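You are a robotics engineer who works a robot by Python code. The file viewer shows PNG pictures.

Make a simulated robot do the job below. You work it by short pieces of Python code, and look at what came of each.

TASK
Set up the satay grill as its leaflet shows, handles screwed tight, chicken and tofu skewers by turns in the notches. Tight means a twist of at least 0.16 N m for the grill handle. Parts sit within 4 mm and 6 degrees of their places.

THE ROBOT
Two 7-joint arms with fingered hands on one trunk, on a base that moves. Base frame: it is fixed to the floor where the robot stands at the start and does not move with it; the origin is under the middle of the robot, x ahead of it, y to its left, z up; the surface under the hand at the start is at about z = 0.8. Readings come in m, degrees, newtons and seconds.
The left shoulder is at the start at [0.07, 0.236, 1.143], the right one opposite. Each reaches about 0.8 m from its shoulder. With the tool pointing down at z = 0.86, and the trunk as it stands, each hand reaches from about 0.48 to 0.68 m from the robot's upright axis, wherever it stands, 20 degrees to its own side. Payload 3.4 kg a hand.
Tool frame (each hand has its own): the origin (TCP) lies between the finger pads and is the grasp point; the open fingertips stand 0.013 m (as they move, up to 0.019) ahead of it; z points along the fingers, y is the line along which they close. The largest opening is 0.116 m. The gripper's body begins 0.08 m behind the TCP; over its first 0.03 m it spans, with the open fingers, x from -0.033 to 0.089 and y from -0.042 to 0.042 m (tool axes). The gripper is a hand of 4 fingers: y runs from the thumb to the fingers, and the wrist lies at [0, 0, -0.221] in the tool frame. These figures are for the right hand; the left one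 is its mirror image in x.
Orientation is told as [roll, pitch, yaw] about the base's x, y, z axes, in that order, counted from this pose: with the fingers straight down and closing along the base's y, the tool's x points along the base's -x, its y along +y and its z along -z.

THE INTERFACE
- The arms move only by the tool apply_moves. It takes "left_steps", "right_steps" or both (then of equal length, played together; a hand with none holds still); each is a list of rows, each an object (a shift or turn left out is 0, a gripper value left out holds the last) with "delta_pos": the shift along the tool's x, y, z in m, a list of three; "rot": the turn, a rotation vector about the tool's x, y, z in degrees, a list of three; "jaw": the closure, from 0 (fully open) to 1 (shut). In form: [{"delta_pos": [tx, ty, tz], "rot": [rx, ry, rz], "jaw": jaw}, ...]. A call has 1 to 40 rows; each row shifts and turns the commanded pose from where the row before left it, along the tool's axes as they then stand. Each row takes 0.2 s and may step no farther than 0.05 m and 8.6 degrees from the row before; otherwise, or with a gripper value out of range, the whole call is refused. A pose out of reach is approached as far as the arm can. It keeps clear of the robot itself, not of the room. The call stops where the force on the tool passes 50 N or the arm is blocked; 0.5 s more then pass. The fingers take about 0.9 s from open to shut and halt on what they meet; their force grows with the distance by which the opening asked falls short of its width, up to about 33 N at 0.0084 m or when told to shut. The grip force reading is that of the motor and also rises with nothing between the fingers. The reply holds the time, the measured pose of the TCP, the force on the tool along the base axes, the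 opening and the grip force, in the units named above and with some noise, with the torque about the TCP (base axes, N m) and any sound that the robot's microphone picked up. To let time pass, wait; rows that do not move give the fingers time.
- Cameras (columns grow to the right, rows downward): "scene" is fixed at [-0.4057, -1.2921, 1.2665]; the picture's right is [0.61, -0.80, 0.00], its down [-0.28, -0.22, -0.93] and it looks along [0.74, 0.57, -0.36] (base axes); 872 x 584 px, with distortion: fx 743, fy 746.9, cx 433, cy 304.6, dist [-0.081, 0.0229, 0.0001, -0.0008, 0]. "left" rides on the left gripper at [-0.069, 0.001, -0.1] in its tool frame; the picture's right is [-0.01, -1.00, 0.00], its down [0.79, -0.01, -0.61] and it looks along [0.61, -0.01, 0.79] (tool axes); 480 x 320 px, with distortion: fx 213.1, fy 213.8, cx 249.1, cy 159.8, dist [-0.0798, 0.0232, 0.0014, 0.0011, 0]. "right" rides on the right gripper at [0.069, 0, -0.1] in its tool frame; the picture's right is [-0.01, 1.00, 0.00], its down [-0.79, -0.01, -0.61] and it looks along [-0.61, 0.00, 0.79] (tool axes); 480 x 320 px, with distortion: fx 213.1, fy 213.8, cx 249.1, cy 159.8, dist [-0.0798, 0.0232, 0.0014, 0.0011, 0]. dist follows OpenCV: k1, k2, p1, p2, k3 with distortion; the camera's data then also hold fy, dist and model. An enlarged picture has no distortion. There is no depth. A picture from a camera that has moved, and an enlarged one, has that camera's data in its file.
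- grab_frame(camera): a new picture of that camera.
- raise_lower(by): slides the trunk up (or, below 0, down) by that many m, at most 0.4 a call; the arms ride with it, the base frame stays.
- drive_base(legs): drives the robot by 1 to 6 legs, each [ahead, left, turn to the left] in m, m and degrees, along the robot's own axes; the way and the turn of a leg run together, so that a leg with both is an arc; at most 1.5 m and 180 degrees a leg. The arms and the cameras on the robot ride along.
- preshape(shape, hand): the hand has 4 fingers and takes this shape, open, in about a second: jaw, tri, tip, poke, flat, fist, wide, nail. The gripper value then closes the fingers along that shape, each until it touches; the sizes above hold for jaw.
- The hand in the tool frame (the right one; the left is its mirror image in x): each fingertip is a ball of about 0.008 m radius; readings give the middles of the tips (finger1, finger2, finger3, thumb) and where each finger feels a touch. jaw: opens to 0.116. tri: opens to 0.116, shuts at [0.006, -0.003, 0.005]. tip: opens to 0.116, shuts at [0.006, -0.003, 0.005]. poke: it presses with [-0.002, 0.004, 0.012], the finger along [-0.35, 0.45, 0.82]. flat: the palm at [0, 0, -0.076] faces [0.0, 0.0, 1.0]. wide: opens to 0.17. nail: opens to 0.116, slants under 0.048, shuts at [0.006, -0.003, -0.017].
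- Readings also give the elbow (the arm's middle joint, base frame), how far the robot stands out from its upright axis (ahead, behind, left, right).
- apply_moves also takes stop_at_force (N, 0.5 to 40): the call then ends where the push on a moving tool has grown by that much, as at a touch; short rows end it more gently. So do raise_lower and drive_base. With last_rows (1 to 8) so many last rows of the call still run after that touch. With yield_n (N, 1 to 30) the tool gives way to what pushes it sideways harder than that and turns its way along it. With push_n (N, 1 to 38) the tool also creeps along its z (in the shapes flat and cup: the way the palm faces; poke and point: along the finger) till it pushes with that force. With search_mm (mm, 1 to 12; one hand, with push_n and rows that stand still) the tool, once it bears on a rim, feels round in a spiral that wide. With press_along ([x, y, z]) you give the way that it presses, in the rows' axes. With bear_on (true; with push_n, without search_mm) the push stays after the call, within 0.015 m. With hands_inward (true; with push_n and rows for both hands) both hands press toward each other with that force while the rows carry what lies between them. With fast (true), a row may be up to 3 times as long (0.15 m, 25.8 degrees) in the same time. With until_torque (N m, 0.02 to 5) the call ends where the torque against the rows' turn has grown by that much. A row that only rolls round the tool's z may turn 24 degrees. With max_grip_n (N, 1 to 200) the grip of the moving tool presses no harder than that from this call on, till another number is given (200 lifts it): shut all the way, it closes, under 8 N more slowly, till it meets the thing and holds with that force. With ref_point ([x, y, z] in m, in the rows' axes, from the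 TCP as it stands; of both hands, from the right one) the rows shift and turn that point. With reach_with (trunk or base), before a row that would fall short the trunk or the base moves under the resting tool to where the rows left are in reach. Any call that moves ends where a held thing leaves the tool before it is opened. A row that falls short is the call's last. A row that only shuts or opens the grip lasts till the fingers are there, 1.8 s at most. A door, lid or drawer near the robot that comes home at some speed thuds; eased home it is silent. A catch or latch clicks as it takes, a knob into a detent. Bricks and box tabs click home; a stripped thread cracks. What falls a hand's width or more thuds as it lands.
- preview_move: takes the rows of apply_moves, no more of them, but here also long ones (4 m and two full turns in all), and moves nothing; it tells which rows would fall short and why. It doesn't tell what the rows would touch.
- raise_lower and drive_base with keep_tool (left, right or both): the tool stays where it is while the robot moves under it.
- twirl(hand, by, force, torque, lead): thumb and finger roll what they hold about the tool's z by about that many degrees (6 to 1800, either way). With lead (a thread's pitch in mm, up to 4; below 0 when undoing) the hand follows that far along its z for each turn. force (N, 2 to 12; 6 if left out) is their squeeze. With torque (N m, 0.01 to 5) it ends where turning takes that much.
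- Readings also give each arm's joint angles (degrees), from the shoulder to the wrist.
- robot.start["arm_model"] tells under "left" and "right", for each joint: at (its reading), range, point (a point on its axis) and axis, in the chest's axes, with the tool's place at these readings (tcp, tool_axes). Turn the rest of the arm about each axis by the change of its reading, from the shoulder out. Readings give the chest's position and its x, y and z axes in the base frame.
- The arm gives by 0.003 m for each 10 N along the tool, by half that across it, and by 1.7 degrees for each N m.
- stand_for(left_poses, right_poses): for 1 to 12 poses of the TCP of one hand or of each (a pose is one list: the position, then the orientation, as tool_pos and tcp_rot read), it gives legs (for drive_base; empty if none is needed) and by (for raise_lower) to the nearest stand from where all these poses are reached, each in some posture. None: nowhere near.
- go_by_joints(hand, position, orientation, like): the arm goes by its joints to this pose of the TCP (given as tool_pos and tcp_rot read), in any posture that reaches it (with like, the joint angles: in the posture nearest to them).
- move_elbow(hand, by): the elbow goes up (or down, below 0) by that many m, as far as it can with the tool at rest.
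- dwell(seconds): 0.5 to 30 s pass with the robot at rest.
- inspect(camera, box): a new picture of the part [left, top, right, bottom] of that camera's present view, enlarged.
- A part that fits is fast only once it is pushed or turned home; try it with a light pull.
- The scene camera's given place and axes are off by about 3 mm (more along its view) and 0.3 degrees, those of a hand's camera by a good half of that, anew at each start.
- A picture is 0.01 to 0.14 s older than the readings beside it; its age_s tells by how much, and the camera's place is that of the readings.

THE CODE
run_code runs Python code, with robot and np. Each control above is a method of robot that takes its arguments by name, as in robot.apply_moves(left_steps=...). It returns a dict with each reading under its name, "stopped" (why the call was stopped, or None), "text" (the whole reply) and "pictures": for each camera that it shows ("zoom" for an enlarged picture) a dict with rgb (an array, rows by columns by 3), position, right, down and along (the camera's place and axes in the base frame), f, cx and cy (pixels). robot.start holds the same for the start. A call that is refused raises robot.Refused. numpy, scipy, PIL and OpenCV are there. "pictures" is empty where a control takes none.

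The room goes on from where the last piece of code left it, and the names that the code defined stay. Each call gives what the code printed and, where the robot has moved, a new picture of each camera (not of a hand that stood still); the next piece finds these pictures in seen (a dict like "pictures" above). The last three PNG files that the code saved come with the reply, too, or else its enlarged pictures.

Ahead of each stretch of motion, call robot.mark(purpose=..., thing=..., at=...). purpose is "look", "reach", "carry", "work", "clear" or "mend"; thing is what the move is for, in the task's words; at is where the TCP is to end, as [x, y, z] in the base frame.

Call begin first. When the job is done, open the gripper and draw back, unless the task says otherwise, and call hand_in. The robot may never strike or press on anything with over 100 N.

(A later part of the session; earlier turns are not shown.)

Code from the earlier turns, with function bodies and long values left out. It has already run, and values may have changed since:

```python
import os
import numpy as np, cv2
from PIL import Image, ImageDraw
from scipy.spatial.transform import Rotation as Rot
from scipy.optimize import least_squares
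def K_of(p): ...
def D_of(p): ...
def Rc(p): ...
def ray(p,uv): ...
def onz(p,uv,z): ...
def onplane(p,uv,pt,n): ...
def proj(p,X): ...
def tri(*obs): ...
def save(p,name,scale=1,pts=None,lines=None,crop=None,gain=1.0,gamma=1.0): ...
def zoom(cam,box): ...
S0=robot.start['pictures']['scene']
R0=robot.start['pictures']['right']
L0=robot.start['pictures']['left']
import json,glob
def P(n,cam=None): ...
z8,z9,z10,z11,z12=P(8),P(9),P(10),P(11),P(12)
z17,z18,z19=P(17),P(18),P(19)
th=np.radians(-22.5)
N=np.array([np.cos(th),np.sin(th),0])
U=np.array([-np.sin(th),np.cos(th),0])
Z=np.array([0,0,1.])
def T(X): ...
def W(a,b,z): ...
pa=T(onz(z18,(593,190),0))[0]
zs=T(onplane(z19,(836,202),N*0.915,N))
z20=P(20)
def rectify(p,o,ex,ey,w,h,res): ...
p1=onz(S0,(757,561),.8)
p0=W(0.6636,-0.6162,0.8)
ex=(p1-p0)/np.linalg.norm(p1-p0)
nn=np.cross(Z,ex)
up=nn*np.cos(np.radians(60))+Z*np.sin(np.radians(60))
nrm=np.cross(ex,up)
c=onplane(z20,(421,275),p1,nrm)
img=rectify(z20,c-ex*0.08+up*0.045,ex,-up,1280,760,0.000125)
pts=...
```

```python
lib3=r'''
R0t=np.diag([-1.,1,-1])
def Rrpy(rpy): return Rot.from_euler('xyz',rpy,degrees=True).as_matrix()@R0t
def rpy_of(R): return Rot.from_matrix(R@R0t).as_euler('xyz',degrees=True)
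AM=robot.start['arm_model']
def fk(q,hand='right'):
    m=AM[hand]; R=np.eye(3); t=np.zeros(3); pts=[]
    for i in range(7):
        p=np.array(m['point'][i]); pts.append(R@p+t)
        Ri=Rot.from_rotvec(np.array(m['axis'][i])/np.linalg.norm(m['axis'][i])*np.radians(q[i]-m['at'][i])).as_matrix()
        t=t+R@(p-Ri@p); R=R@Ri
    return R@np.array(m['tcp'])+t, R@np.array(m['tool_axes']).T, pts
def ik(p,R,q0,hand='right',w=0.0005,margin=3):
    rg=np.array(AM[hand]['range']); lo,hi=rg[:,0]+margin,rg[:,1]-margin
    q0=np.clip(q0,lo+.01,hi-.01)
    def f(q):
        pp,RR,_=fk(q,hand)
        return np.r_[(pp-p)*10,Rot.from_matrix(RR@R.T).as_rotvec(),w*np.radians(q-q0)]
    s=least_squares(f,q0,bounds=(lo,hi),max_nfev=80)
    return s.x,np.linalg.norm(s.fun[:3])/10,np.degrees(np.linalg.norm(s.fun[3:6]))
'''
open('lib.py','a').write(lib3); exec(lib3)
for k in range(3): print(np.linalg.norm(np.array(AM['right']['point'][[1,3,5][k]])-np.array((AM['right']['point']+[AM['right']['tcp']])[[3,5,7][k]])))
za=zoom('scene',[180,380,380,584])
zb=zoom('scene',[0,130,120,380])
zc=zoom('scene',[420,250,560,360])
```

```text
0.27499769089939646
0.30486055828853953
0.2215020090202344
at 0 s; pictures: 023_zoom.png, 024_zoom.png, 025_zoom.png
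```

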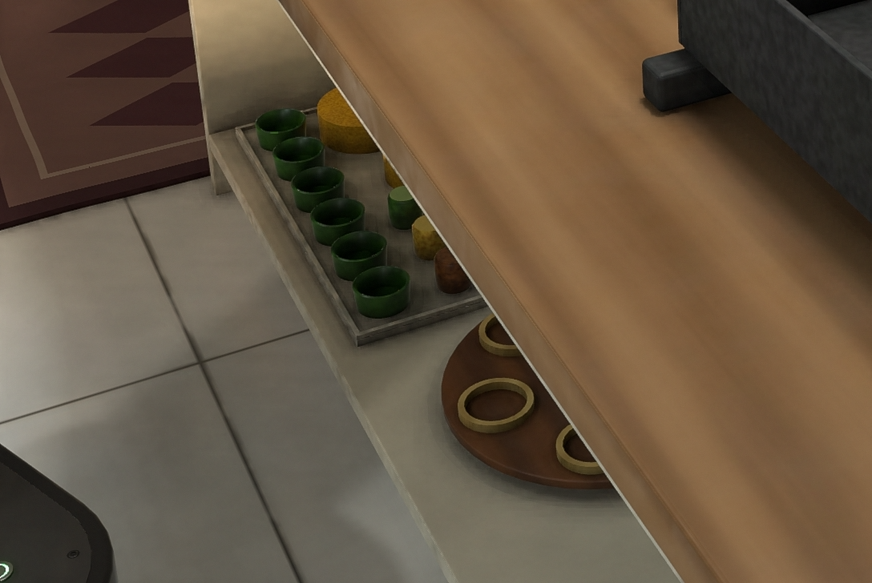

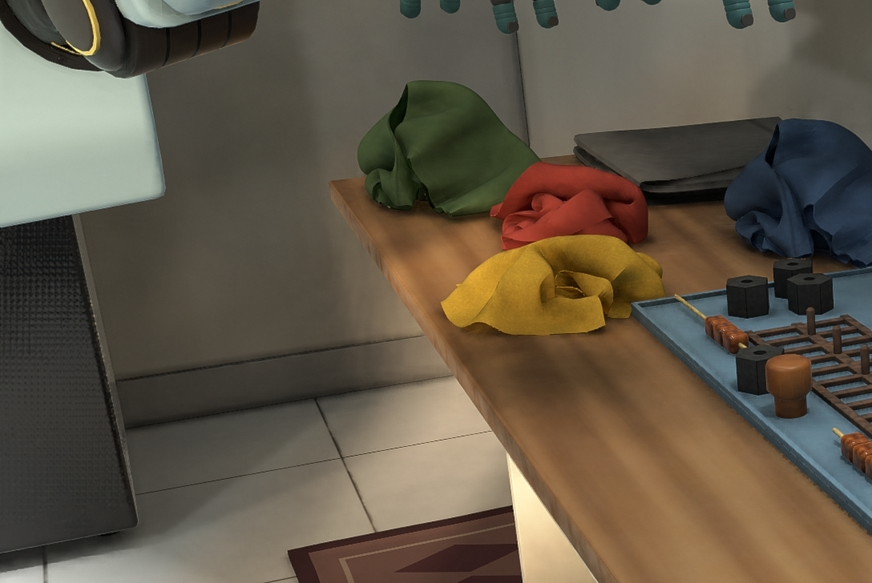

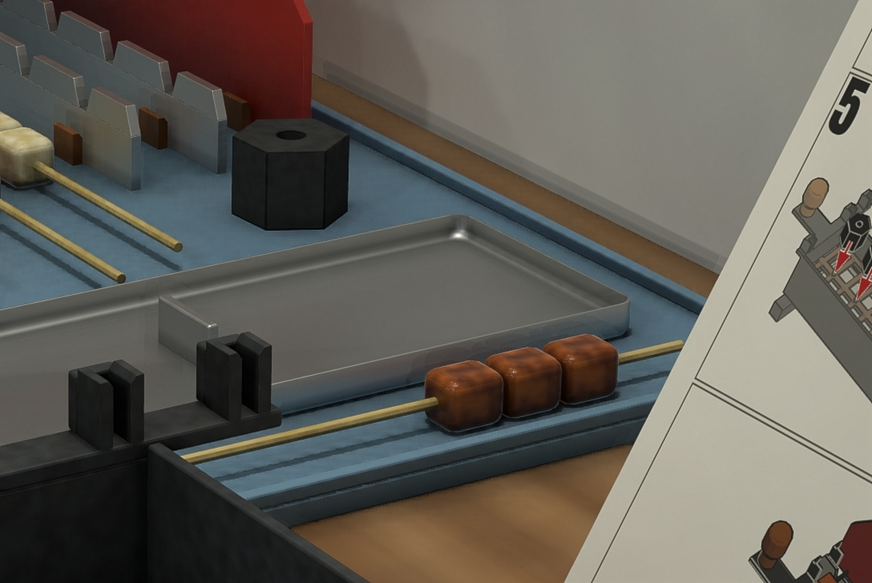

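```python
z23,z24,z25=P(23),P(24),P(25)
print('foot',T(onz(z23,(215,194),0)))
for uv in [(209,135),(348,380),(457,583)]: print([T(onz(z23,uv,z)) for z in (0.06,0.09,0.12)])
print('back edge',T(onz(z25,(313,75),.8)),T(onz(z25,(718,275),.8)))
print('mat back',T(onz(z25,(313,99),.813)),T(onz(z25,(703,300),.813)))
print('room corner/floor',T(onz(z24,(130,427),0)),T(onz(z24,(450,376),0)))
print('trunk corner',[onplane(z24,(163,195),[0,y,0],[0,1,0]) for y in (-0.1,0,0.1)])
print('tiles',T(onz(z23,(128,197),0)),T(onz(z23,(302,583),0)))
def Rpsi(psi): return Rrpy([0,0,-22.5+psi])
def test(axis_ab,head,zc,targets):
    o=W(axis_ab[0],axis_ab[1],zc); Rb=Rot.from_euler('z',head,degrees=True).as_matrix()
    for name,(a,b,z,psi) in targets.items():
        p=Rb.T@(W(a,b,z)-o); R=Rb.T@Rpsi(psi)
        q,e,er=ik(p,R,np.array(AM['right']['at']))
        pts=fk(q)[2]
        print(name,np.round(q),round(e*1000,1),round(er,1),'d=%.3f'%np.linalg.norm(pts[5]-pts[1]),T(Rb@pts[3]+o))
tg={'hA':(.53,-.22,.84,90),'studR':(.523,-.939,.92,0),'studR90':(.523,-.939,.92,90),'hB':(.683,-.072,.84,90),'studL':(.522,-.522,.92,90),'tray':(.7,-.39,.825,90),'trayP':(.523,-.73,.835,0),'grate':(.614,-.166,.825,90),'grateP':(.523,-.73,.87,90)}
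test((0.15,-0.27),0,1.144,tg)
tg2={'cA':(.531,-.155,.825,90),'cC':(.643,.064,.825,90),'cE':(.803,-.283,.825,90),'p1':(.523,-.618,.87,90),'p5':(.523,-.842,.87,90),'rail':(.805,-.072,.835,90),'shield':(.865,-.05,.87,90),'shP':(.603,-.73,.95,90),'sk1':(.523,-.604,.92,0),'sk7':(.523,-.856,.92,0),'sk7b':(.523,-.856,.92,180)}
print();test((0.21,-0.13),0,1.12,tg2)
```

```text
foot [0.5028 0.7783 0.    ]
[array([0.5096, 0.8062, 0.06  ]), array([0.4999, 0.7526, 0.09  ]), array([0.4902, 0.699 , 0.12  ])]
[array([0.5115, 0.29  , 0.06  ]), array([0.5017, 0.2493, 0.09  ]), array([0.492 , 0.2085, 0.12  ])]
[array([ 0.5082, -0.0147,  0.06  ]), array([ 0.4986, -0.0479,  0.09  ]), array([ 0.4889, -0.0811,  0.12  ])]
back edge [ 0.9099 -0.1322  0.8   ] [ 0.9091 -0.3834  0.8   ]
mat back [ 0.8724 -0.1903  0.813 ] [ 0.8689 -0.4258  0.813 ]
room corner/floor [0.0679 2.3842 0.    ] [0.6914 2.3731 0.    ]
trunk corner [array([ 0.1215, -0.1   ,  0.9863]), array([0.1657, 0.    , 0.9628]), array([0.2099, 0.1   , 0.9393])]
tiles [0.4166 0.8213 0.    ] [0.4134 0.1182 0.    ]
hA [-63. 144.  46. 125. -87.  48. 103.] 8.6 8.1 d=0.318 [ 0.5573 -0.5106  1.2335]
studR [ 44. 120. -87.  61. -50.  70.  47.] 0.0 0.0 d=0.527 [ 0.3263 -0.722   1.2262]
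studR90 [ 53. 120. -88.  61. -59.  74. -41.] 0.0 0.0 d=0.527 [ 0.3161 -0.7267  1.2125]
hB [-63. 144.  42. 108.  93. -19. -90.] 84.4 36.6 d=0.387 [ 0.5576 -0.5116  1.2319]
studL [ 105.  116. -103.  141.  -90.   97.   49.] 3.3 4.2 d=0.248 [ 0.3179 -0.7335  1.1147]
tray [-58. 131.  27. 100. -71.  52.  55.] 0.0 0.0 d=0.416 [ 0.538  -0.5759  1.2257]
trayP [ 24. 131. -80. 115. -61.  37.  86.] 0.0 0.0 d=0.360 [ 0.3331 -0.6907  1.2918]
grate [-63. 144.  41. 114. -85.  31.  91.] 31.4 21.2 d=0.364 [ 0.5577 -0.5121  1.2313]
grateP [ 40. 135. -82. 117. -69.  50.  -1.] 0.0 0.0 d=0.353 [ 0.2842 -0.7     1.2786]

cA [-54. 143.  39. 141. -92.  51. 115.] 0.1 0.1 d=0.248 [ 0.6033 -0.3812  1.2374]
cC [-63. 144.  46. 118. -90.  23. 100.] 66.2 33.7 d=0.349 [ 0.6173 -0.3706  1.2094]
cE [-56. 131.  26.  90. -63.  56.  43.] 0.0 0.0 d=0.449 [ 0.595  -0.4389  1.2059]
p1 [ 55. 144. -90. 118. -73.  62.  -9.] 2.4 2.8 d=0.348 [ 0.2765 -0.5548  1.2366]
p5 [  69.  120. -101.   50.  -62.   75.  -52.] 0.0 0.0 d=0.547 [ 0.3595 -0.5931  1.1569]
rail [-63. 144.  40.  94. -70.  40.  66.] 21.8 18.5 d=0.437 [ 0.6177 -0.3722  1.2072]
shield [-63. 144.  43.  87. -68.  37.  60.] 32.8 26.3 d=0.459 [ 0.6176 -0.3715  1.2082]
shP [ 52. 129. -76.  80. -64.  79. -26.] 0.0 0.0 d=0.478 [ 0.3439 -0.5766  1.2194]
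sk1 [109. 144. -90. 120. -98. 112.  87.] 3.6 4.3 d=0.339 [ 0.2541 -0.5644  1.0532]
sk7 [ 62. 118. -92.  42. -61.  82.  34.] 0.0 0.0 d=0.560 [ 0.3746 -0.5911  1.1685]
sk7b [  66.  118.  -91.   42.  -66.   84. -145.] 0.0 0.0 d=0.560 [ 0.3715 -0.5922  1.1622]
at 0 s; pictures: none, as the robot has not moved
```

```python
lib4=r'''
def _rod(a,t):
    K=np.array([[0,-a[2],a[1]],[a[2],0,-a[0]],[-a[1],a[0],0]]);return np.eye(3)+np.sin(t)*K+(1-np.cos(t))*K@K
_M={h:dict(p=np.array(AM[h]['point']),a=np.array([np.array(a)/np.linalg.norm(a) for a in AM[h]['axis']]),at=np.array(AM[h]['at']),rg=np.array(AM[h]['range']),tcp=np.array(AM[h]['tcp']),R=Rot.from_matrix(np.array(AM[h]['tool_axes']).T).as_matrix()) for h in ('left','right')}
def fkj(q,h='right'):
    m=_M[h];R=np.eye(3);t=np.zeros(3);ps=np.zeros((7,3));ax=np.zeros((7,3))
    for i in range(7):
        p=m['p'][i];ps[i]=R@p+t;ax[i]=R@m['a'][i];Ri=_rod(m['a'][i],np.radians(q[i]-m['at'][i]));t=t+R@(p-Ri@p);R=R@Ri
    P_=R@m['tcp']+t
    J=np.r_[np.cross(ax,P_-ps).T,ax.T]
    return P_,R@m['R'],ps,J
def ik2(p,R,q0,h='right',it=60,center=0.0):
    m=_M[h];lo,hi=m['rg'][:,0]+1,m['rg'][:,1]-1;q=np.clip(np.array(q0,float),lo,hi)
    for k in range(it):
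        P_,R_,ps,J=fkj(q,h);e=np.r_[p-P_,0.3*Rot.from_matrix(R@R_.T).as_rotvec()];J=J.copy();J[3:]*=0.3
        if np.linalg.norm(e)<1e-4 and (center==0 or k>it-3):break
        w=np.ones(7)
        for _ in range(2):
            Jw=J*w;Ji=Jw.T@np.linalg.inv(Jw@Jw.T+1e-4*np.eye(6));dq=Ji@e
            if center and k<it-8:
                x=(q-(lo+hi)/2)/((hi-lo)/2);g=-center*x**5*w;dq=dq+g-Ji@(Jw@g)
            bad=((q<=lo+.01)&(dq<0))|((q>=hi-.01)&(dq>0))
            if not bad.any():break
            w[bad]=0
        dq=np.degrees(dq);dq*=min(1,15/np.abs(dq).max());q=np.clip(q+dq,lo,hi)
    return q,np.linalg.norm(e),np.minimum(q-lo,hi-q).min()+1
'''
open('lib.py','a').write(lib4); exec(lib4)
seeds=[[60,60,-70,90,-70,90,0],[90,20,-70,80,-80,100,90],[10,113,12,111,-59,101,114],[60,100,-80,90,-70,80,-60],[90,50,70,90,70,90,0],[90,50,70,90,-70,-90,0],[90,50,-70,90,90,-90,0]]
def test(axis_ab,head,zc,targets):
    o=W(axis_ab[0],axis_ab[1],zc); Rb=Rot.from_euler('z',head,degrees=True).as_matrix()
    for name,(a,b,z,psi) in targets.items():
        p=Rb.T@(W(a,b,z)-o); R=Rb.T@Rpsi(psi)
        sols=[ik2(p,R,s,center=0.3,it=50) for s in seeds[:4]]
        q,e,mg=max(sols,key=lambda s:s[2]-s[1]*5000)
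        pts=fkj(q)[2]
        print(name,np.round(q),round(e*1000,1),'mg',round(mg),'d=%.3f'%np.linalg.norm(pts[5]-pts[1]),T(Rb@pts[3]+o))
test((0.15,-0.27),0,1.144,tg)
print();test((0.21,-0.13),0,1.12,tg2)
```

```text
hA [  84.   40.  -99.  119. -101.   81.  103.] 0.0 mg 25 d=0.342 [ 0.5694 -0.5174  1.116 ]
studR [ 55. 120. -88.  61. -60.  74.  49.] 0.0 mg 27 d=0.527 [ 0.3145 -0.7274  1.2101]
studR90 [ 56. 120. -88.  61. -61.  75. -40.] 0.0 mg 27 d=0.527 [ 0.3132 -0.728   1.2078]
hB [ 83.   2. -95.  48. -92.  81.  69.] 0.0 mg 25 d=0.551 [ 0.5467 -0.3407  1.1082]
studL [ 55. 120. -63. 143. -82.  74.  48.] 8.5 mg 1 d=0.239 [ 0.3161 -0.7237  1.2231]
tray [ 73.  65. -86. 100. -99.  80.  58.] 0.0 mg 35 d=0.416 [ 0.5174 -0.6269  1.1056]
trayP [ 41. 130. -87. 115. -73.  46.  92.] 0.0 mg 17 d=0.360 [ 0.2975 -0.7098  1.2607]
grate [ 83.  28. -99.  93. -97.  78.  88.] 0.0 mg 37 d=0.440 [ 0.5748 -0.4615  1.1106]
grateP [ 50. 134. -86. 117. -75.  56.   2.] 0.0 mg 13 d=0.353 [ 0.2664 -0.71    1.2548]

cA [  78.   56.  -97.  141. -107.   85.  109.] 0.0 mg 3 d=0.248 [ 0.6018 -0.4494  1.0823]
cC [ 86.  10. -99.  79. -92.  80.  92.] 0.0 mg 33 d=0.482 [ 0.6226 -0.2355  1.0998]
cE [ 77.  65. -87.  90. -95.  82.  48.] 0.0 mg 33 d=0.449 [ 0.5799 -0.4857  1.092 ]
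p1 [ 50. 146. -90. 119. -69.  55. -11.] 2.2 mg 1 d=0.341 [ 0.2799 -0.5455  1.2558]
p5 [  54.  118. -103.   50.  -46.   70.  -56.] 0.0 mg 29 d=0.547 [ 0.3769 -0.589   1.1785]
rail [ 86.  29. -96.  67. -90.  82.  61.] 0.0 mg 33 d=0.512 [ 0.6362 -0.322   1.1009]
shield [ 88.  10. -92.  30. -89.  87.  43.] 0.0 mg 28 d=0.572 [ 0.6227 -0.2343  1.1087]
shP [ 52. 129. -76.  80. -64.  78. -26.] 0.0 mg 18 d=0.478 [ 0.3441 -0.5764  1.2199]
sk1 [ 115.  146.  -90.  121. -101.  114.   86.] 8.1 mg 1 d=0.333 [ 0.2534 -0.5569  1.0312]
sk7 [ 45. 117. -97.  42. -40.  77.  29.] 0.0 mg 30 d=0.560 [ 0.3918 -0.5851  1.1897]
sk7b [  70.  118.  -90.   42.  -71.   86. -145.] 0.0 mg 27 d=0.560 [ 0.3691 -0.5932  1.1558]
at 0 s; pictures: none, as the robot has not moved
```

```python
r=robot.grab_frame(camera='right'); print(r.keys(), r['text'])
ps=[]
for i in range(4):
    p=robot.grab_frame(camera='right')['pictures']['right']; print(p['position'],p['along'],p['right'])
za=zoom('right',[80,90,200,200]); zb=zoom('right',[310,90,430,200])
```

```text
dict_keys(['stopped', 'text', 'taken', 'pictures']) taken
[ 0.288  -0.3829  1.2168] [ 0.6056 -0.0042 -0.7958] [0.009  1.     0.0016]
[ 0.288  -0.3829  1.2168] [ 0.6056 -0.0042 -0.7958] [0.009  1.     0.0016]
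[ 0.288  -0.3829  1.2168] [ 0.6056 -0.0042 -0.7958] [0.009  1.     0.0016]
[ 0.288  -0.3829  1.2168] [ 0.6056 -0.0042 -0.7958] [0.009  1.     0.0016]
at 0 s; pictures: 031_zoom.png, 032_zoom.png
```

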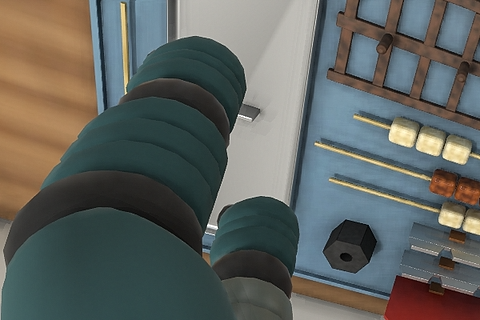

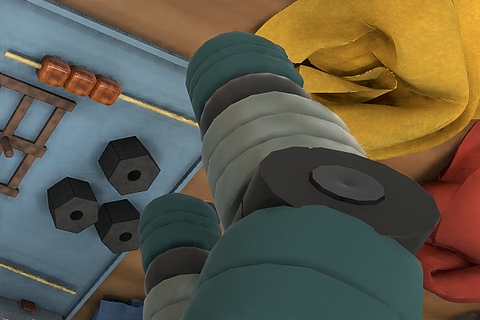

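```python
lib5=r'''
th=np.radians(-22.5)
N=np.array([np.cos(th),np.sin(th),0]);U=np.array([-np.sin(th),np.cos(th),0]);Z=np.array([0,0,1.])
def T(X): X=np.array(X);return np.array([X@N,X@U,X@Z]).T
def W(a,b=None,z=None):
    if b is None: a,b,z=a
    return a*N+b*U+z*Z
def Rpsi(psi): return Rrpy([0,0,-22.5+psi])
from scipy.spatial.transform import Slerp
LOG=[]
def keep(r):
    global last
    last=r; LOG.append({k:v for k,v in r.items() if k!='pictures'}); return r
def pose(h='right'):
    return np.array(last[h+'_tool_pos']),Rrpy(last[h+'_tcp_rot'])
def rep(r=None,h='right'):
    r=r or last
    rp=np.array(r[h+'_tcp_rot'],float); rp[2]=(rp[2]+22.5+180)%360-180
    print('t',r['clock'],'stop',r['stopped'],'T',T(r[h+'_tool_pos']),'rp,psi',rp,'F',T(r[h+'_contact_force']).round(1),'M',T(r[h+'_ft_torque']).round(3),'w',r[h+'_grip_width'],'g',r[h+'_gripper_force'])
    print('  q',r[h+'_joint angles'],'elbow',T(r[h+'_elbow']).round(3),'chest z',r['chest position'][2])
    known=('clock','left_','right_','trunk travel','robot x','stands out','chest ')
    for l in r['text'].splitlines():
        if not l.startswith(known) or 'touch' in l or 'feel' in l: print('  |',l)
def rows_from(p0,R0,seq):
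    rows=[];p,R=p0,R0
    for q,Q,j in seq:
        row={'delta_pos':[float(x) for x in R.T@(q-p)],'rot':[float(x) for x in np.degrees(Rot.from_matrix(R.T@Q).as_rotvec())]}
        if j is not None: row['jaw']=float(np.clip(j,0,1))
        rows.append(row);p,R=q,Q
    return rows
def path(p0,R0,wps,v=0.04,w=8.0,j0=None,blend=0.04,vend=0.008,n=None,acc=0.016):
    # wps: (pos,R,jaw); corners rounded, eased at both ends
    Ps=[np.array(p0)]+[np.array(x[0],float) for x in wps];Rs=[R0]+[x[1] for x in wps]
    Js=[j0]
    for x in wps: Js.append(x[2] if len(x)>2 and x[2] is not None else Js[-1])
    k=v/w
    L=[max(np.linalg.norm(Ps[i+1]-Ps[i]),k*np.degrees(Rot.from_matrix(Rs[i].T@Rs[i+1]).magnitude()),1e-5) for i in range(len(wps))]
    S=np.r_[0,np.cumsum(L)];sl=Slerp(S,Rot.from_matrix(np.array(Rs)));Ps=np.array(Ps)
    lin=lambda s:np.array([np.interp(s,S,Ps[:,i]) for i in range(3)])
    def at(s):
        for i in range(1,len(S)-1):
            r=min(blend,L[i-1]/2,L[i]/2)
            if abs(s-S[i])<r:
                t=(s-S[i]+r)/(2*r);A,B,C=lin(S[i]-r),Ps[i],lin(S[i]+r)
                ra,rb,rc=sl(S[i]-r),sl(S[i]),sl(S[i]+r)
                Q=rb*Rot.from_rotvec((1-t)**2*(rb.inv()*ra).as_rotvec()+t*t*(rb.inv()*rc).as_rotvec())
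                return (1-t)**2*A+2*t*(1-t)*B+t*t*C,Q.as_matrix()
        return lin(s),sl(min(s,S[-1])).as_matrix()
    def prof(m): return np.array([min(v,acc*(i+0.7),vend+acc*0.7*(m-1-i)) for i in range(m)])
    m=1
    while prof(m).sum()<S[-1]: m+=1
    if n: m=max(m,n)
    ss=np.cumsum(prof(m));ss*=S[-1]/ss[-1]
    out=[]
    for s in ss:
        p,R=at(s)
        j=None
        if Js[-1] is not None:
            jj=[x if x is not None else next(y for y in Js if y is not None) for x in Js]
            j=float(np.interp(s,S,jj))
        out.append((p,R,j))
    return out
'''
open('lib.py','a').write(lib5); exec(lib5)
keep(robot.start)
robot.mark(purpose='reach',thing='grill handle',at=[float(x) for x in W(0.68,-0.074,0.84)])
r=keep(robot.preshape(shape='tip',hand='right')); print(r['text'])
```

```text
clock: 0.9
left_tool_pos: [0.4088, -0.0564, 1.0762]
left_tcp_rot: [0.1, 0.1, 0.0]
left_contact_force: [0.2, 0.5, 0.8]
left_ft_torque: [0.02, -0.03, 0.01]
left_grip_width: 0.116
left_gripper_force: 0.1
left_shape: jaw
left_fingertips: [[-0.0188, 0.0662, 0.0053], [0.0185, 0.0658, 0.0051], [0.0186, -0.0654, 0.0056], [-0.0188, -0.066, 0.0044]]
left_joint angles: [99.2, 3.3, -72.2, 83.1, -82.6, 109.1, -7.5]
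left_elbow: [0.339, 0.2243, 1.1968]
right_tool_pos: [0.3569, -0.3841, 1.116]
right_tcp_rot: [0.1, 0.1, 0.0]
right_contact_force: [0.1, -1.2, -0.2]
right_ft_torque: [-0.01, -0.02, 0.0]
right_grip_width: 0.116
right_gripper_force: 0.1
right_shape: tip
right_fingertips: [[0.0183, 0.0664, 0.004], [-0.0191, 0.0659, 0.0054], [-0.0183, -0.0659, 0.0055], [0.0196, -0.0662, 0.0055]]
right_joint angles: [10.2, 114.0, 12.8, 111.0, -58.9, 101.7, 114.8]
right_elbow: [0.0766, -0.4827, 1.2602]
trunk travel left (down, up): [-0.65, 0.29]
robot x, y, heading: [0.0016, -0.0015, 0.1]
stands out: [0.503, 0.263, 0.296, 0.559]
chest position: [0.0026, -0.003, 1.144]
chest axes: [[1.0, 0.0, -0.0022], [0.0, 1.0, 0.0016], [0.0022, -0.0016, 1.0]]
at 1 s; pictures: scene
```

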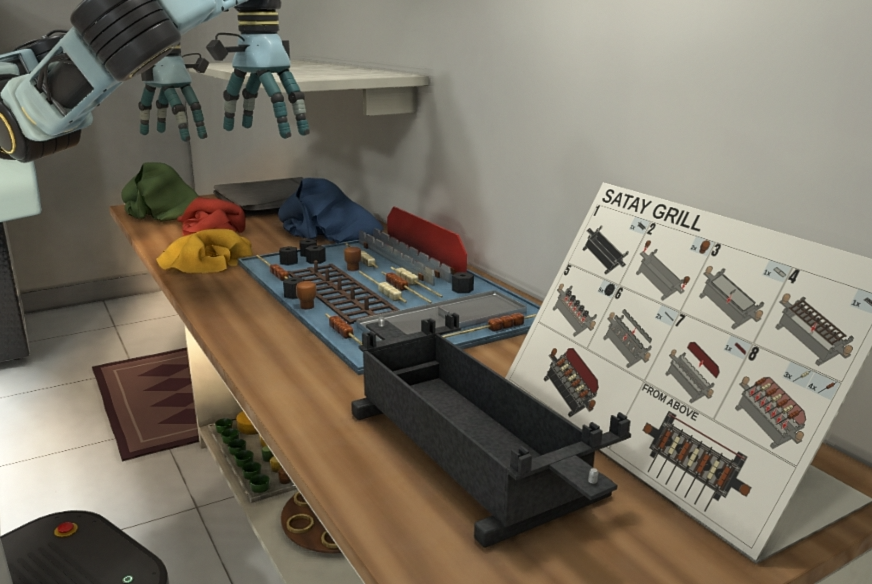

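```python
pr,Rr=pose('right');pl,Rl=pose('left')
sr=path(pr,Rr,[(W(0.675,-0.085,0.935),Rpsi(90),0.45)],j0=0.0)
sl=path(pl,Rl,[(np.array([0.33,0.27,1.03]),Rrpy([0,0,0]),None)],n=len(sr))
print(len(sr),len(sl))
rr=rows_from(pr,Rr,sr);rl=rows_from(pl,Rl,sl)
pv=robot.preview_move(right_steps=rr,left_steps=rl);print(pv['text'])
```

```text
12 12
every row is in reach
left fingertips at the last pose, as now bent (base frame): [[0.347, 0.336, 1.024], [0.309, 0.336, 1.024], [0.309, 0.204, 1.024], [0.347, 0.204, 1.025]]
right fingertips at the last pose, as now bent (base frame): [[0.522, -0.329, 0.932], [0.536, -0.294, 0.931], [0.658, -0.344, 0.932], [0.644, -0.379, 0.932]]
at 1 s; pictures: scene
```

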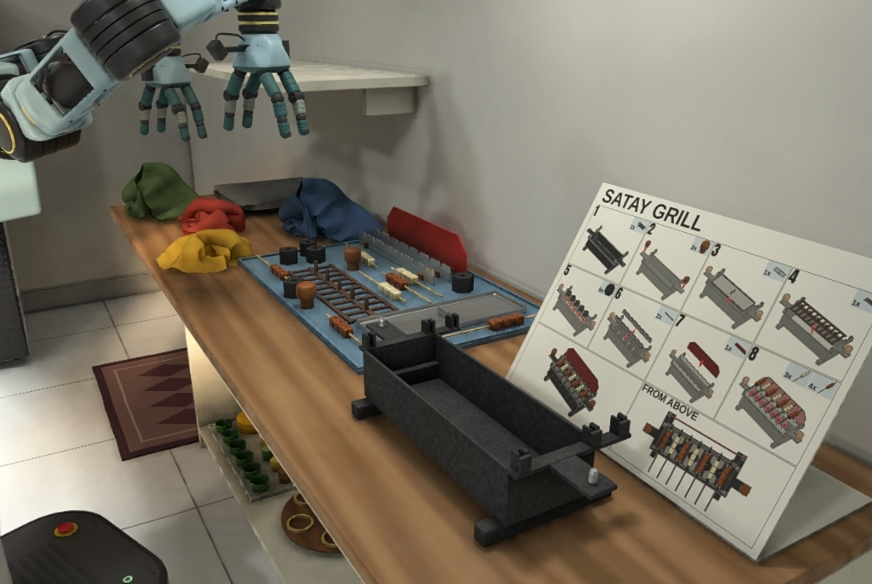

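```python
r=keep(robot.apply_moves(right_steps=rr,left_steps=rl)); rep(); print(r['right_fingertips'], r['left_tool_pos']); print(r['pictures'].keys())
for k,v in r['pictures'].items(): print(k,v['position'],v['right'],v['along'])
print(r['right_tool_pos'],r['right_tcp_rot'])
```

```text
t 4.6 stop None T [ 0.6742 -0.0851  0.9375] rp,psi [-0.2  0.2 89.7] F [ 0.3  0.6 -0.9] M [ 0.008 -0.018  0.02 ] w 0.0633 g 0.1
  q [-63.5, 146.2, 39.7, 60.9, -52.9, 73.5, 34.5] elbow [ 0.414 -0.232  1.229] chest z 1.1426
  | left joints allow a turn about the tool's z of: [140.0, -200.0]
  | right joints allow a turn about the tool's z of: [130.0, -200.0]
[[0.0187, 0.0395, 0.0046], [-0.019, 0.0409, 0.0051], [-0.0187, -0.0399, 0.0052], [0.0187, -0.0402, 0.0036]] [0.3263, 0.271, 1.0299]
dict_keys([])
[0.5903, -0.3366, 0.9375] [-0.2, 0.2, 67.2]
at 5 s; pictures: scene, right, left
```

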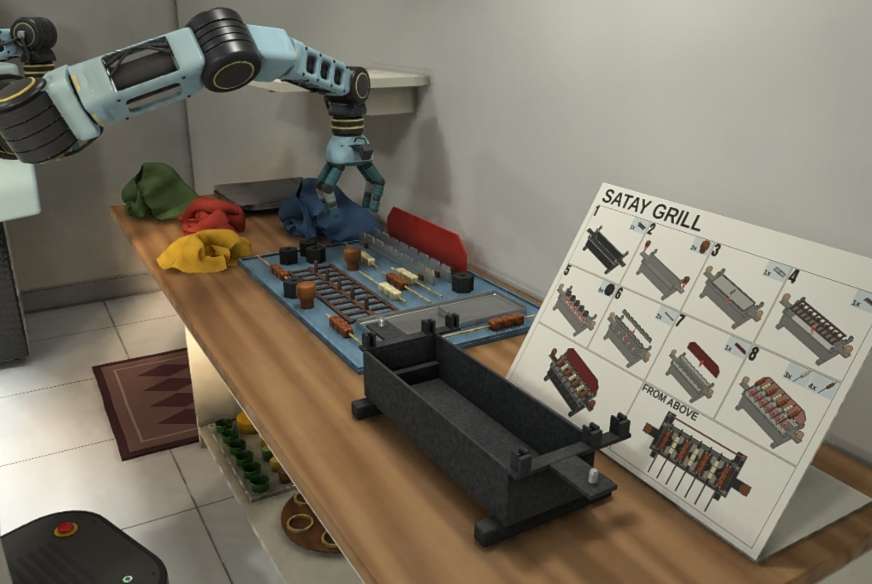

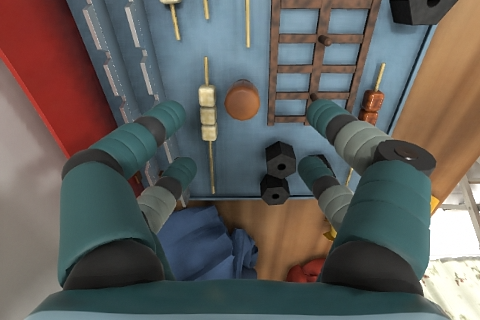

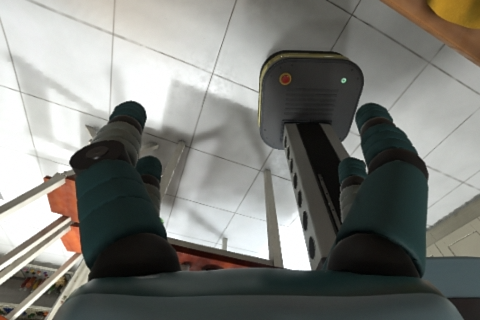

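```python
R1=seen['right']; print({k:v for k,v in R1.items() if k!='rgb'})
p,R=pose(); print('cam in tool',R.T@(np.array(R1['position'])-p), R.T@Rc(R1))
p,R=np.array(robot.start['right_tool_pos']),Rrpy(robot.start['right_tcp_rot']); print('cam in tool',R.T@(np.array(R0['position'])-p), R.T@Rc(R0))
za=zoom('right',[180,50,300,130]); zb=zoom('right',[200,130,320,210]); zc=zoom('right',[260,0,440,120])
```

```text
{'position': array([ 0.5629, -0.3984,  1.0372]), 'right': array([-0.9187,  0.3948, -0.002 ]), 'down': array([0.3136, 0.7331, 0.6036]), 'along': array([ 0.2398,  0.5539, -0.7973]), 'f': 213.1, 'cx': 249.1, 'cy': 159.8, 'fy': 213.8, 'dist': array([-0.0798,  0.0232,  0.0014,  0.0011,  0.    ]), 'model': 'radial', 'age_s': 0.037}
cam in tool [ 0.0679  0.001  -0.0995] [[-0.0079 -0.7952 -0.6063]
 [ 1.     -0.0072 -0.0036]
 [-0.0015 -0.6063  0.7952]]
cam in tool [ 0.0691  0.0017 -0.1009] [[-0.009  -0.7947 -0.607 ]
 [ 1.     -0.0081 -0.0042]
 [-0.0016 -0.607   0.7947]]
at 5 s; pictures: 039_zoom.png, 040_zoom.png, 041_zoom.png
```

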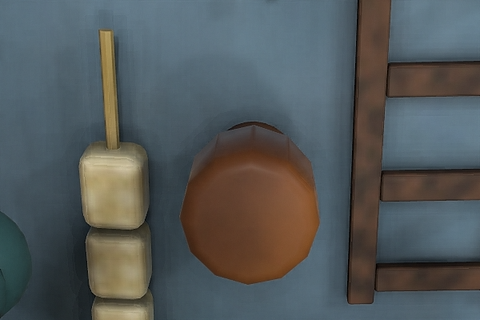

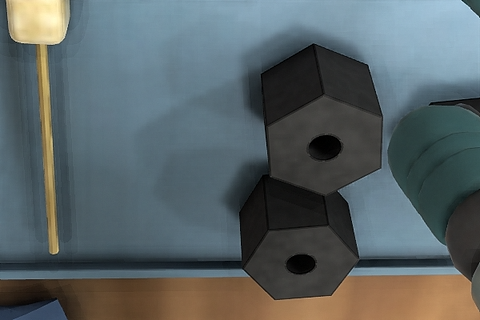

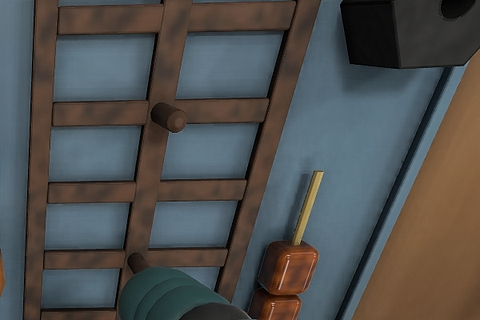

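```python
za=zoom('scene',[290,170,435,267]); zb=zoom('scene',[245,232,390,329]); zc=zoom('right',[20,0,260,160])
pR,RR=pose()
tips=pR+np.array(last['right_fingertips'])@RR.T
print(proj(za,tips))
tips0=np.array(robot.start['right_tool_pos'])+np.array(robot.start['right_fingertips'])@Rrpy(robot.start['right_tcp_rot']).T
print(proj(z19,tips0))
tipsl=np.array(robot.start['left_tool_pos'])+np.array(robot.start['left_fingertips'])@Rrpy(robot.start['left_tcp_rot']).T
print(proj(z19,tipsl))
```

```text
[[265.735  266.3761]
 [214.7362 243.4931]
 [449.1831 213.1727]
 [500.1682 231.6123]]
[[335.8568 327.4973]
 [383.409  323.7448]
 [523.6724 341.2906]
 [476.9053 348.3671]]
[[166.1515 335.4675]
 [123.3652 340.5857]
 [227.0144 356.9943]
 [270.7308 349.4385]]
at 5 s; pictures: 042_zoom.png, 043_zoom.png, 044_zoom.png
```

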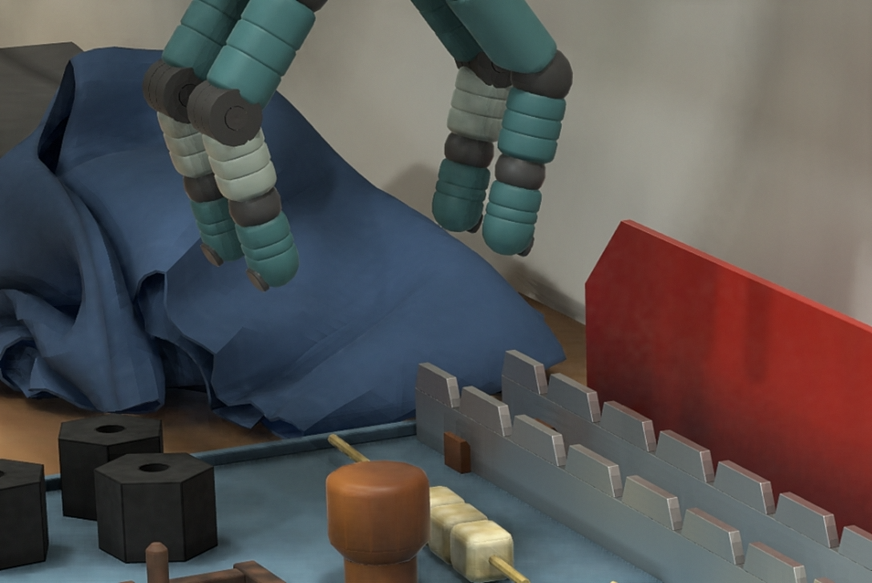

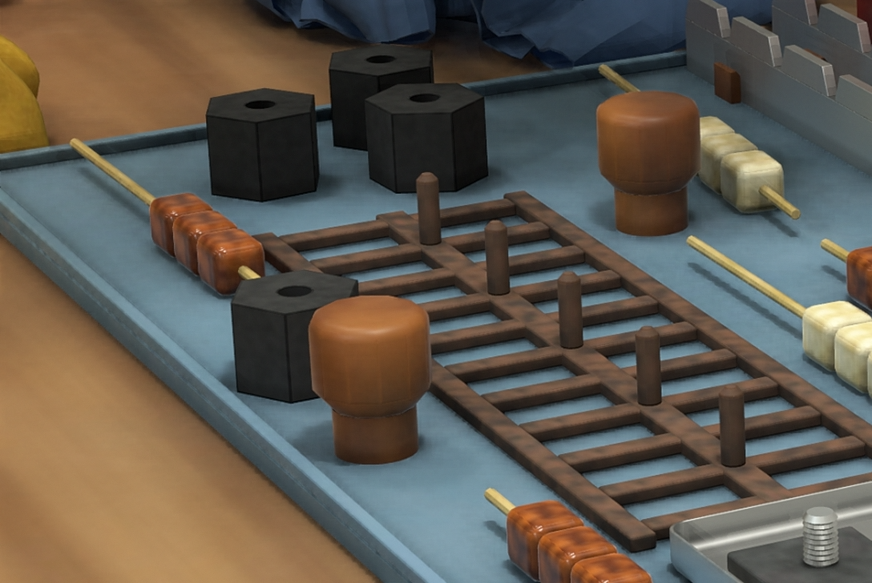

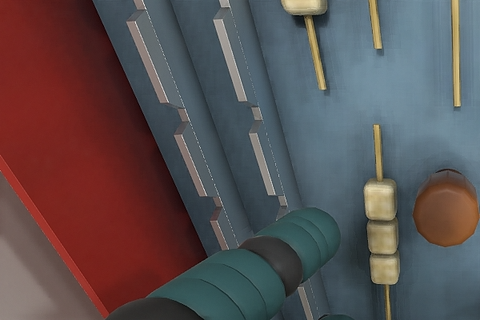

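```python
lib6=r'''
def is_scene(p): return abs(p['position'][1]+1.2921)<1e-3 and abs(p['position'][2]-1.2665)<1e-3
def apply_corr(p,c):
    R=Rc(p);q=dict(p);q['position']=np.array(p['position'])+R@c[:3];R2=R@Rot.from_rotvec(c[3:6]).as_matrix()
    q['right'],q['down'],q['along']=R2.T;q['cal']=True;return q
CORR={'s':np.zeros(6),'r':np.zeros(6)}
def C(p):
    if isinstance(p,int): p=P(p)
    if p.get('cal'): return p
    return apply_corr(p,CORR['s' if is_scene(p) else 'r'])
OBS=[];KNOWN={};SAMEZ=[]
def ob(name,*a):
    for p,uv in a: OBS.append((name,{k:v for k,v in (P(p) if isinstance(p,int) else p).items() if k!='rgb'},np.array(uv,float)))
def fproj(p,X):
    c=(X-np.array(p['position']))@Rc(p)
    if p.get('dist') is None: return np.array([p['f']*c[0]/c[2]+p['cx'],p['f']*c[1]/c[2]+p['cy']])
    return proj(p,X)[0]
PTS={}
def BA(verbose=True,sig=1.2):
    names=sorted({o[0] for o in OBS});key=lambda p:tuple(np.round(p['position'],4))
    keys=sorted({key(o[1]) for o in OBS if not is_scene(o[1])})
    X0=[]
    for n in names:
        X0.append(KNOWN[n][0] if n in KNOWN else tri(*[(C(o[1]),o[2]) for o in OBS if o[0]==n])[0])
    nk=len(keys);x0=np.r_[CORR['s'],CORR['r'],np.zeros(6*nk),np.ravel(X0)]
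    pre=[(names.index(n),np.array(p['position']),Rc(p),p,uv,-1 if is_scene(p) else keys.index(key(p))) for n,p,uv in OBS]
    def f(x):
        X=x[12+6*nk:].reshape(-1,3);res=[]
        cs=[x[6:12]+x[12+6*k:18+6*k] for k in range(nk)]+[x[:6]];Rs=[Rot.from_rotvec(c[3:]).as_matrix() for c in cs]
        for i,o,R,p,uv,k in pre:
            c=((X[i]-o)@R-cs[k][:3])@Rs[k]
            if p.get('dist') is None: u=np.array([p['f']*c[0]/c[2]+p['cx'],p['f']*c[1]/c[2]+p['cy']])
            else: u=cv2.projectPoints(c[None],np.zeros(3),np.zeros(3),K_of(p),D_of(p))[0][0,0]
            res+=list((u-uv)/sig)
        res+=list(x[:6]/[.003,.003,.005,.005,.005,.005])+list(x[6:12]/[.0017,.0017,.002,.003,.003,.003])
        res+=list((x[12:12+6*nk].reshape(-1,6)/[.0003,.0003,.0003,.0007,.0007,.0007]).ravel())
        for n,(v,s) in KNOWN.items():
            if n in names: res+=list((X[names.index(n)]-v)/s)
        for g in SAMEZ:
            zz=np.array([X[names.index(n)][2] for n in g if n in names]);res+=list((zz-zz.mean())/0.0002)
        return np.array(res)
    s=least_squares(f,x0,loss='soft_l1',x_scale=1e-3,max_nfev=25)
    CORR['s'],CORR['r']=s.x[:6],s.x[6:12]
    X=s.x[12+6*nk:].reshape(-1,3)
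    for n,x in zip(names,X): PTS[n]=x
    r=s.fun[:2*len(OBS)].reshape(-1,2)*sig
    sd=np.sqrt(np.diag(np.linalg.inv(s.jac.T@s.jac)))
    print('scene',CORR['s'][:3]*1000,np.degrees(CORR['s'][3:]),'right',CORR['r'][:3]*1000,np.degrees(CORR['r'][3:]),'rms',np.sqrt((r**2).mean()))
    print('sd',sd[:3]*1000,np.degrees(sd[3:6]),sd[6:9]*1000,np.degrees(sd[9:12]))
    if verbose:
        for n in names:
            print(n,T(PTS[n]),[tuple(np.round(r[i],1).tolist()) for i,o in enumerate(OBS) if o[0]==n])
'''
open('lib.py','a').write(lib6); exec(lib6)
ob('t3tip',(39,(106,31)),(15,(268,153)),(43,(796,214)),(44,(377,125)))
ob('t3end',(40,(54,252)),(15,(462,228)),(43,(602,68)))
ob('cD',(40,(324,147)),(43,(424,98)),(32,(77,215)))
ob('cC',(40,(300,264)),(43,(381,59.5)),(32,(125,236)))
ob('cB',(43,(260,104)),(14,(427,317)),(32,(134,175)))
ob('cA',(43,(295,291)),(14,(220,145.5)))
ob('cE',(25,(291,135)),(15,(14,188)),(31,(346,257)))
ob('c2tip',(41,(319,172)),(14,(285,183)))
ob('c2end',(43,(73,143)),(32,(198,126)))
ob('t1end',(43,(690,240)),(15,(278,109)),(44,(457,106)))
ob('c3tip',(43,(824,243)),(15,(231,135)),(44,(379,48)))
ob('t2tip',(9,(204,293)),(15,(237,168)),(44,(323,89)))
ob('c1tip',(43,(489,493)),(16,(414,219)))
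ob('t1tip',(9,(267,440)),(15,(25,28)),(31,(354,116)))
ob('c3end',(25,(121,278)),(31,(315,144)))
ob('t2end',(25,(178,246)),(31,(329,180)))
ob('peg2',(41,(176,124)),(43,(496,222)))
SAMEZ[:]=[['cA','cB','cC','cD','cE'],['t3tip','t3end','c2tip','c2end','t1end','c3tip','t2tip','c1tip','t1tip','c3end','t2end']]
for i,uv in enumerate([(273,263),(221,238),(457,209),(509,230)]):
    ob('f1_%d'%i,(42,uv));KNOWN['f1_%d'%i]=(tips[i],0.0012)
for i,uv in enumerate([(340,324),(387,319),(527,337),(481,344)]):
    ob('f0_%d'%i,(19,uv));KNOWN['f0_%d'%i]=(tips0[i],0.0015)
BA()
```

```text
scene [-0.4899  0.2104  0.4023] [-0.0161 -0.0445 -0.3013] right [-0.3611  0.8014  2.158 ] [-0.0841  0.0963  0.0636] rms 1.5354713335768928
sd [2.3395 1.6513 3.4212] [0.0714 0.0942 0.1012] [0.9496 0.9554 1.0424] [0.1227 0.1349 0.1264]
c1tip [ 0.5343 -0.2887  0.8174] [(-0.2, 0.1), (-0.4, 0.5)]
c2end [0.5335 0.0748 0.8175] [(0.2, 4.5), (14.6, 0.7)]
c2tip [ 0.5406 -0.1027  0.8174] [(-0.1, 0.5), (-0.9, -0.7)]
c3end [ 0.7107 -0.3258  0.8174] [(0.2, -0.2), (0.3, -0.6)]
c3tip [ 0.7096 -0.1409  0.8174] [(-0.2, 0.2), (-0.1, 0.7), (-0.0, -0.1)]
cA [ 0.5289 -0.1556  0.8365] [(-0.3, -0.1), (-0.5, 0.4)]
cB [0.5854 0.0319 0.8365] [(-0.3, -0.1), (-0.3, 0.5), (-0.2, -0.1)]
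cC [0.6403 0.063  0.8365] [(-0.2, -0.3), (-0.3, -0.4), (0.0, -0.0)]
cD [0.636  0.0119 0.8365] [(0.2, 0.4), (0.1, -0.2), (-0.8, -0.3)]
cE [ 0.8033 -0.2804  0.8366] [(0.4, 0.7), (1.1, -0.4), (0.2, -0.1)]
f0_0 [ 0.4345 -0.1644  1.1118] [(0.1, -0.0)]
f0_1 [ 0.469  -0.1504  1.1111] [(0.2, 0.3)]
f0_2 [ 0.5186 -0.2724  1.1111] [(0.2, 0.3)]
f0_3 [ 0.4841 -0.2873  1.111 ] [(0.0, 0.2)]
f1_0 [ 0.6344 -0.1036  0.9323] [(0.0, -0.1)]
f1_1 [ 0.633  -0.0657  0.9322] [(0.1, 0.0)]
f1_2 [ 0.7141 -0.0666  0.9324] [(0.0, -0.0)]
f1_3 [ 0.7144 -0.1042  0.9334] [(-0.1, -0.2)]
peg2 [ 0.6061 -0.1227  0.836 ] [(-0.0, -0.0), (-0.0, -0.0)]
t1end [ 0.674  -0.117   0.8174] [(0.3, -0.2), (0.7, 0.8), (0.7, -0.4)]
t1tip [ 0.6753 -0.3019  0.8174] [(-0.3, -0.6), (-0.8, -0.1), (0.1, 0.5)]
t2end [ 0.7414 -0.3098  0.8175] [(0.3, 0.2), (0.7, -0.6)]
t2tip [ 0.7384 -0.125   0.8174] [(0.3, -0.2), (-0.2, 0.6), (0.6, -0.0)]
t3end [0.7285 0.0758 0.8175] [(-0.3, -0.2), (1.3, -0.6), (0.1, 0.1)]
t3tip [ 0.7151 -0.1088  0.8174] [(-0.1, -0.1), (-0.7, 0.2), (-0.9, -0.6), (-0.4, -0.1)]
at 5 s; pictures: none, as the robot has not moved
```

```python
OBS[:]=[o for o in OBS if o[0]!='c2end']; BA(False)
def circ(c,r,n=24): 
    t=np.linspace(0,2*np.pi,n+1); return np.array(c)+r*np.c_[np.cos(t),np.sin(t),0*t]
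c43,c39,c14=C(43),C(39),C(14)
# silhouettes: left/right edges in scene
def axis_from(p,l,r,zguess):
    return (np.array(l)+np.array(r))/2
hB,e=tri((c43,(648,104)),(c39,(250,224)));print(T(hB),e)
hA,e=tri((c43,(370,310)),(c14,(116,107)));print(T(hA),e)
for nm,h,(l,r_),(nl,nr),yb,ysh in (('B',hB,(597.5,700),(615,688),222,178),('A',hA,(309.5,431),(333.5,418),447,395)):
    d=(h-c43['position'])@c43['along']
    print(nm,'dia',(r_-l)*d/c43['f'],'neck',(nr-nl)*d/c43['f'])
    nrm=np.array(c43['along'])*[1,1,0]
    print('  bottom z',onplane(c43,((nl+nr)/2,yb),h,nrm)[2],'shoulder',onplane(c43,((nl+nr)/2,ysh),h,nrm)[2])
save(c39,'a.png',2,lines=[circ(hB,0.013),circ(hB-[0,0,.004],0.017),circ(hB-[0,0,.022],0.017),circ(hB*[1,1,0]+[0,0,.809],0.012)])
save(c43,'b.png',2,crop=(280,60,760,480),lines=sum([[circ(h,0.013),circ(h-[0,0,.004],0.017),circ(h-[0,0,.022],0.017),circ(h*[1,1,0]+[0,0,.809],0.012)] for h in (hA,hB)],[]))
```

```text
scene [-0.2829  0.4167 -0.1201] [-0.0205 -0.0586 -0.235 ] right [-0.1041  0.7046  2.325 ] [-0.0774  0.0645  0.0662] rms 0.39879389555018874
sd [2.3201 1.6728 3.419 ] [0.0722 0.0934 0.0964] [0.9127 0.9399 1.0431] [0.1206 0.128  0.1261]
[ 0.6803 -0.0727  0.8499] [0.14, 0.14]
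[ 0.527  -0.2208  0.8504] [0.97, 0.97]
B dia 0.0333082056473605 neck 0.023721941582998212
  bottom z 0.8095537651121141 shoulder 0.8246853150216664
A dia 0.034236842367798594 neck 0.02381080806649367
  bottom z 0.8093706638701819 shoulder 0.8251956049449272
at 5 s; pictures: a.png, b.png
```

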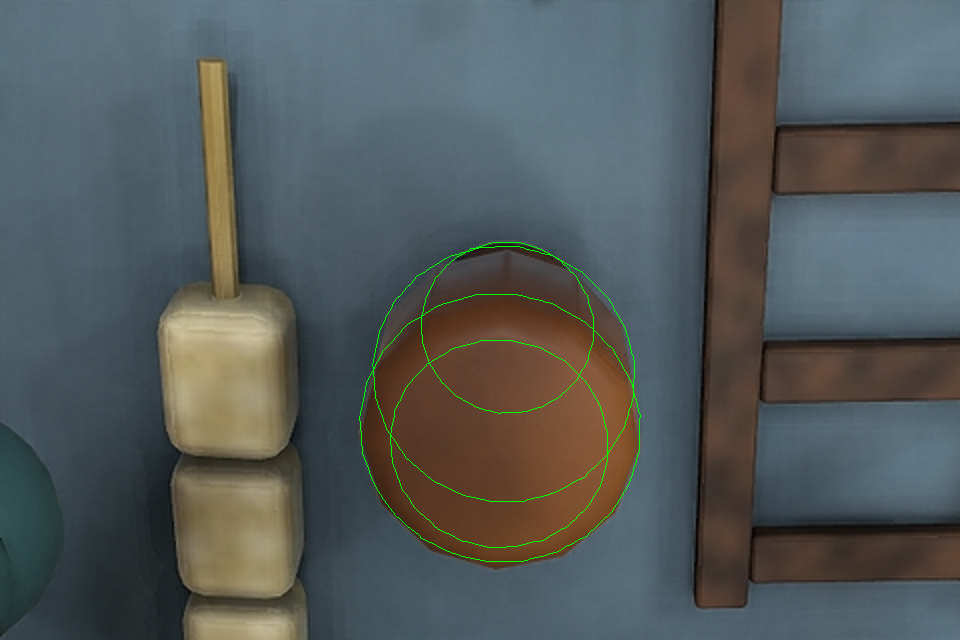

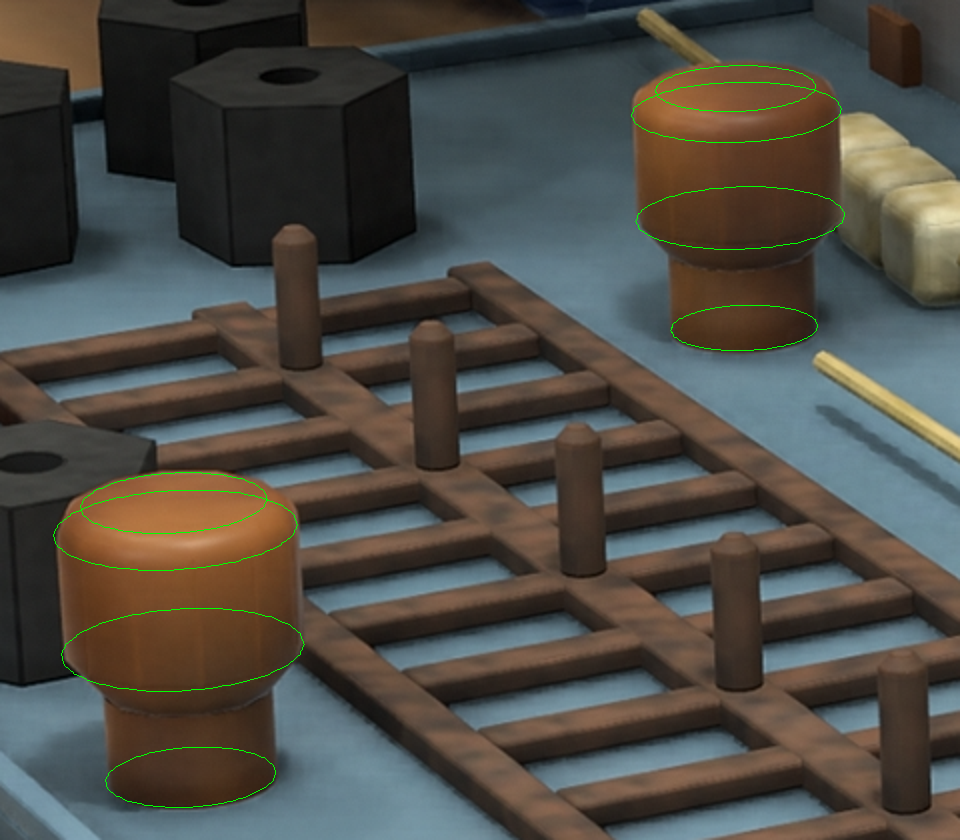

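```python
lib7=r'''
def jw(w): return 1-w/0.116
def curjaw(h='right'): return JAW[h]
JAW={'right':0.45,'left':0.0}
def plan(wps,**k):
    p,R=pose(); w=[(W(x[0]),Rpsi(x[1]) if np.isscalar(x[1]) else x[1],(jw(x[2]) if len(x)>2 and x[2] is not None else None)) for x in wps]
    anyj=any(x[2] is not None for x in w)
    return rows_from(p,R,path(p,R,w,j0=JAW['right'] if anyj else None,**k))
def run(rows,check=True,quiet=False,**k):
    if check:
        pv=robot.preview_move(right_steps=rows)['text']
        if not pv.startswith('every row is in reach'):
            print('PREVIEW:',pv); raise RuntimeError('not in reach')
    for x in rows:
        if 'jaw' in x: JAW['right']=x['jaw']
    r=keep(robot.apply_moves(right_steps=rows,**k))
    if not quiet: rep()
    return r
def mark(purpose,thing,at): robot.mark(purpose=purpose,thing=thing,at=[round(float(x),4) for x in W(at)])
def tipsT():
    p,R=pose(); return T(p+np.array(last['right_fingertips'])@R.T)
def zoomat(cam,X,size,gain=None):
    p=C(seen_(cam)); u=proj(p,X)[0]; h,w=p['rgb'].shape[:2]
    hw=size/2;hh=hw*h/w
    cx=np.clip(u[0],hw,w-hw);cy=np.clip(u[1],hh,h-hh)
    z=C(zoom(cam,[int(round(x)) for x in (cx-hw,cy-hh,cx+hw,cy+hh)]))
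    z['n']=max(int(os.path.basename(f)[:3]) for f in glob.glob('pics/*_zoom.json'))
    return z
def seen_(cam): return robot.grab_frame(camera=cam)['pictures'][cam]
'''
open('lib.py','a').write(lib7); exec(lib7)
mark('reach','grill handle',(0.6803,-0.072,0.842))
rows=plan([((0.6803,-0.072,0.885),90,0.036),((0.6803,-0.072,0.842),90,0.036)],v=0.025)
run(rows); print(tipsT())
```

```text
PREVIEW: right hand would fall short: row 2, 3, 4, 5 (row 2: joint 1, 2 at its end (1 is at the shoulder); short by 0.011 m and 0.0 degrees; another posture of the arm reaches the last pose; with reach_with the robot looks for a place from which the rows are in reach)
right fingertips at the last pose, as now bent (base frame): [[0.556, -0.329, 0.836], [0.57, -0.294, 0.836], [0.645, -0.324, 0.836], [0.63, -0.359, 0.837]]
Traceback (most recent call last):
  File "code23", line 35, in <module>
    run(rows); print(tipsT())
    ~~~^^^^^^
RuntimeError: not in reach
at 5 s; pictures: scene
```

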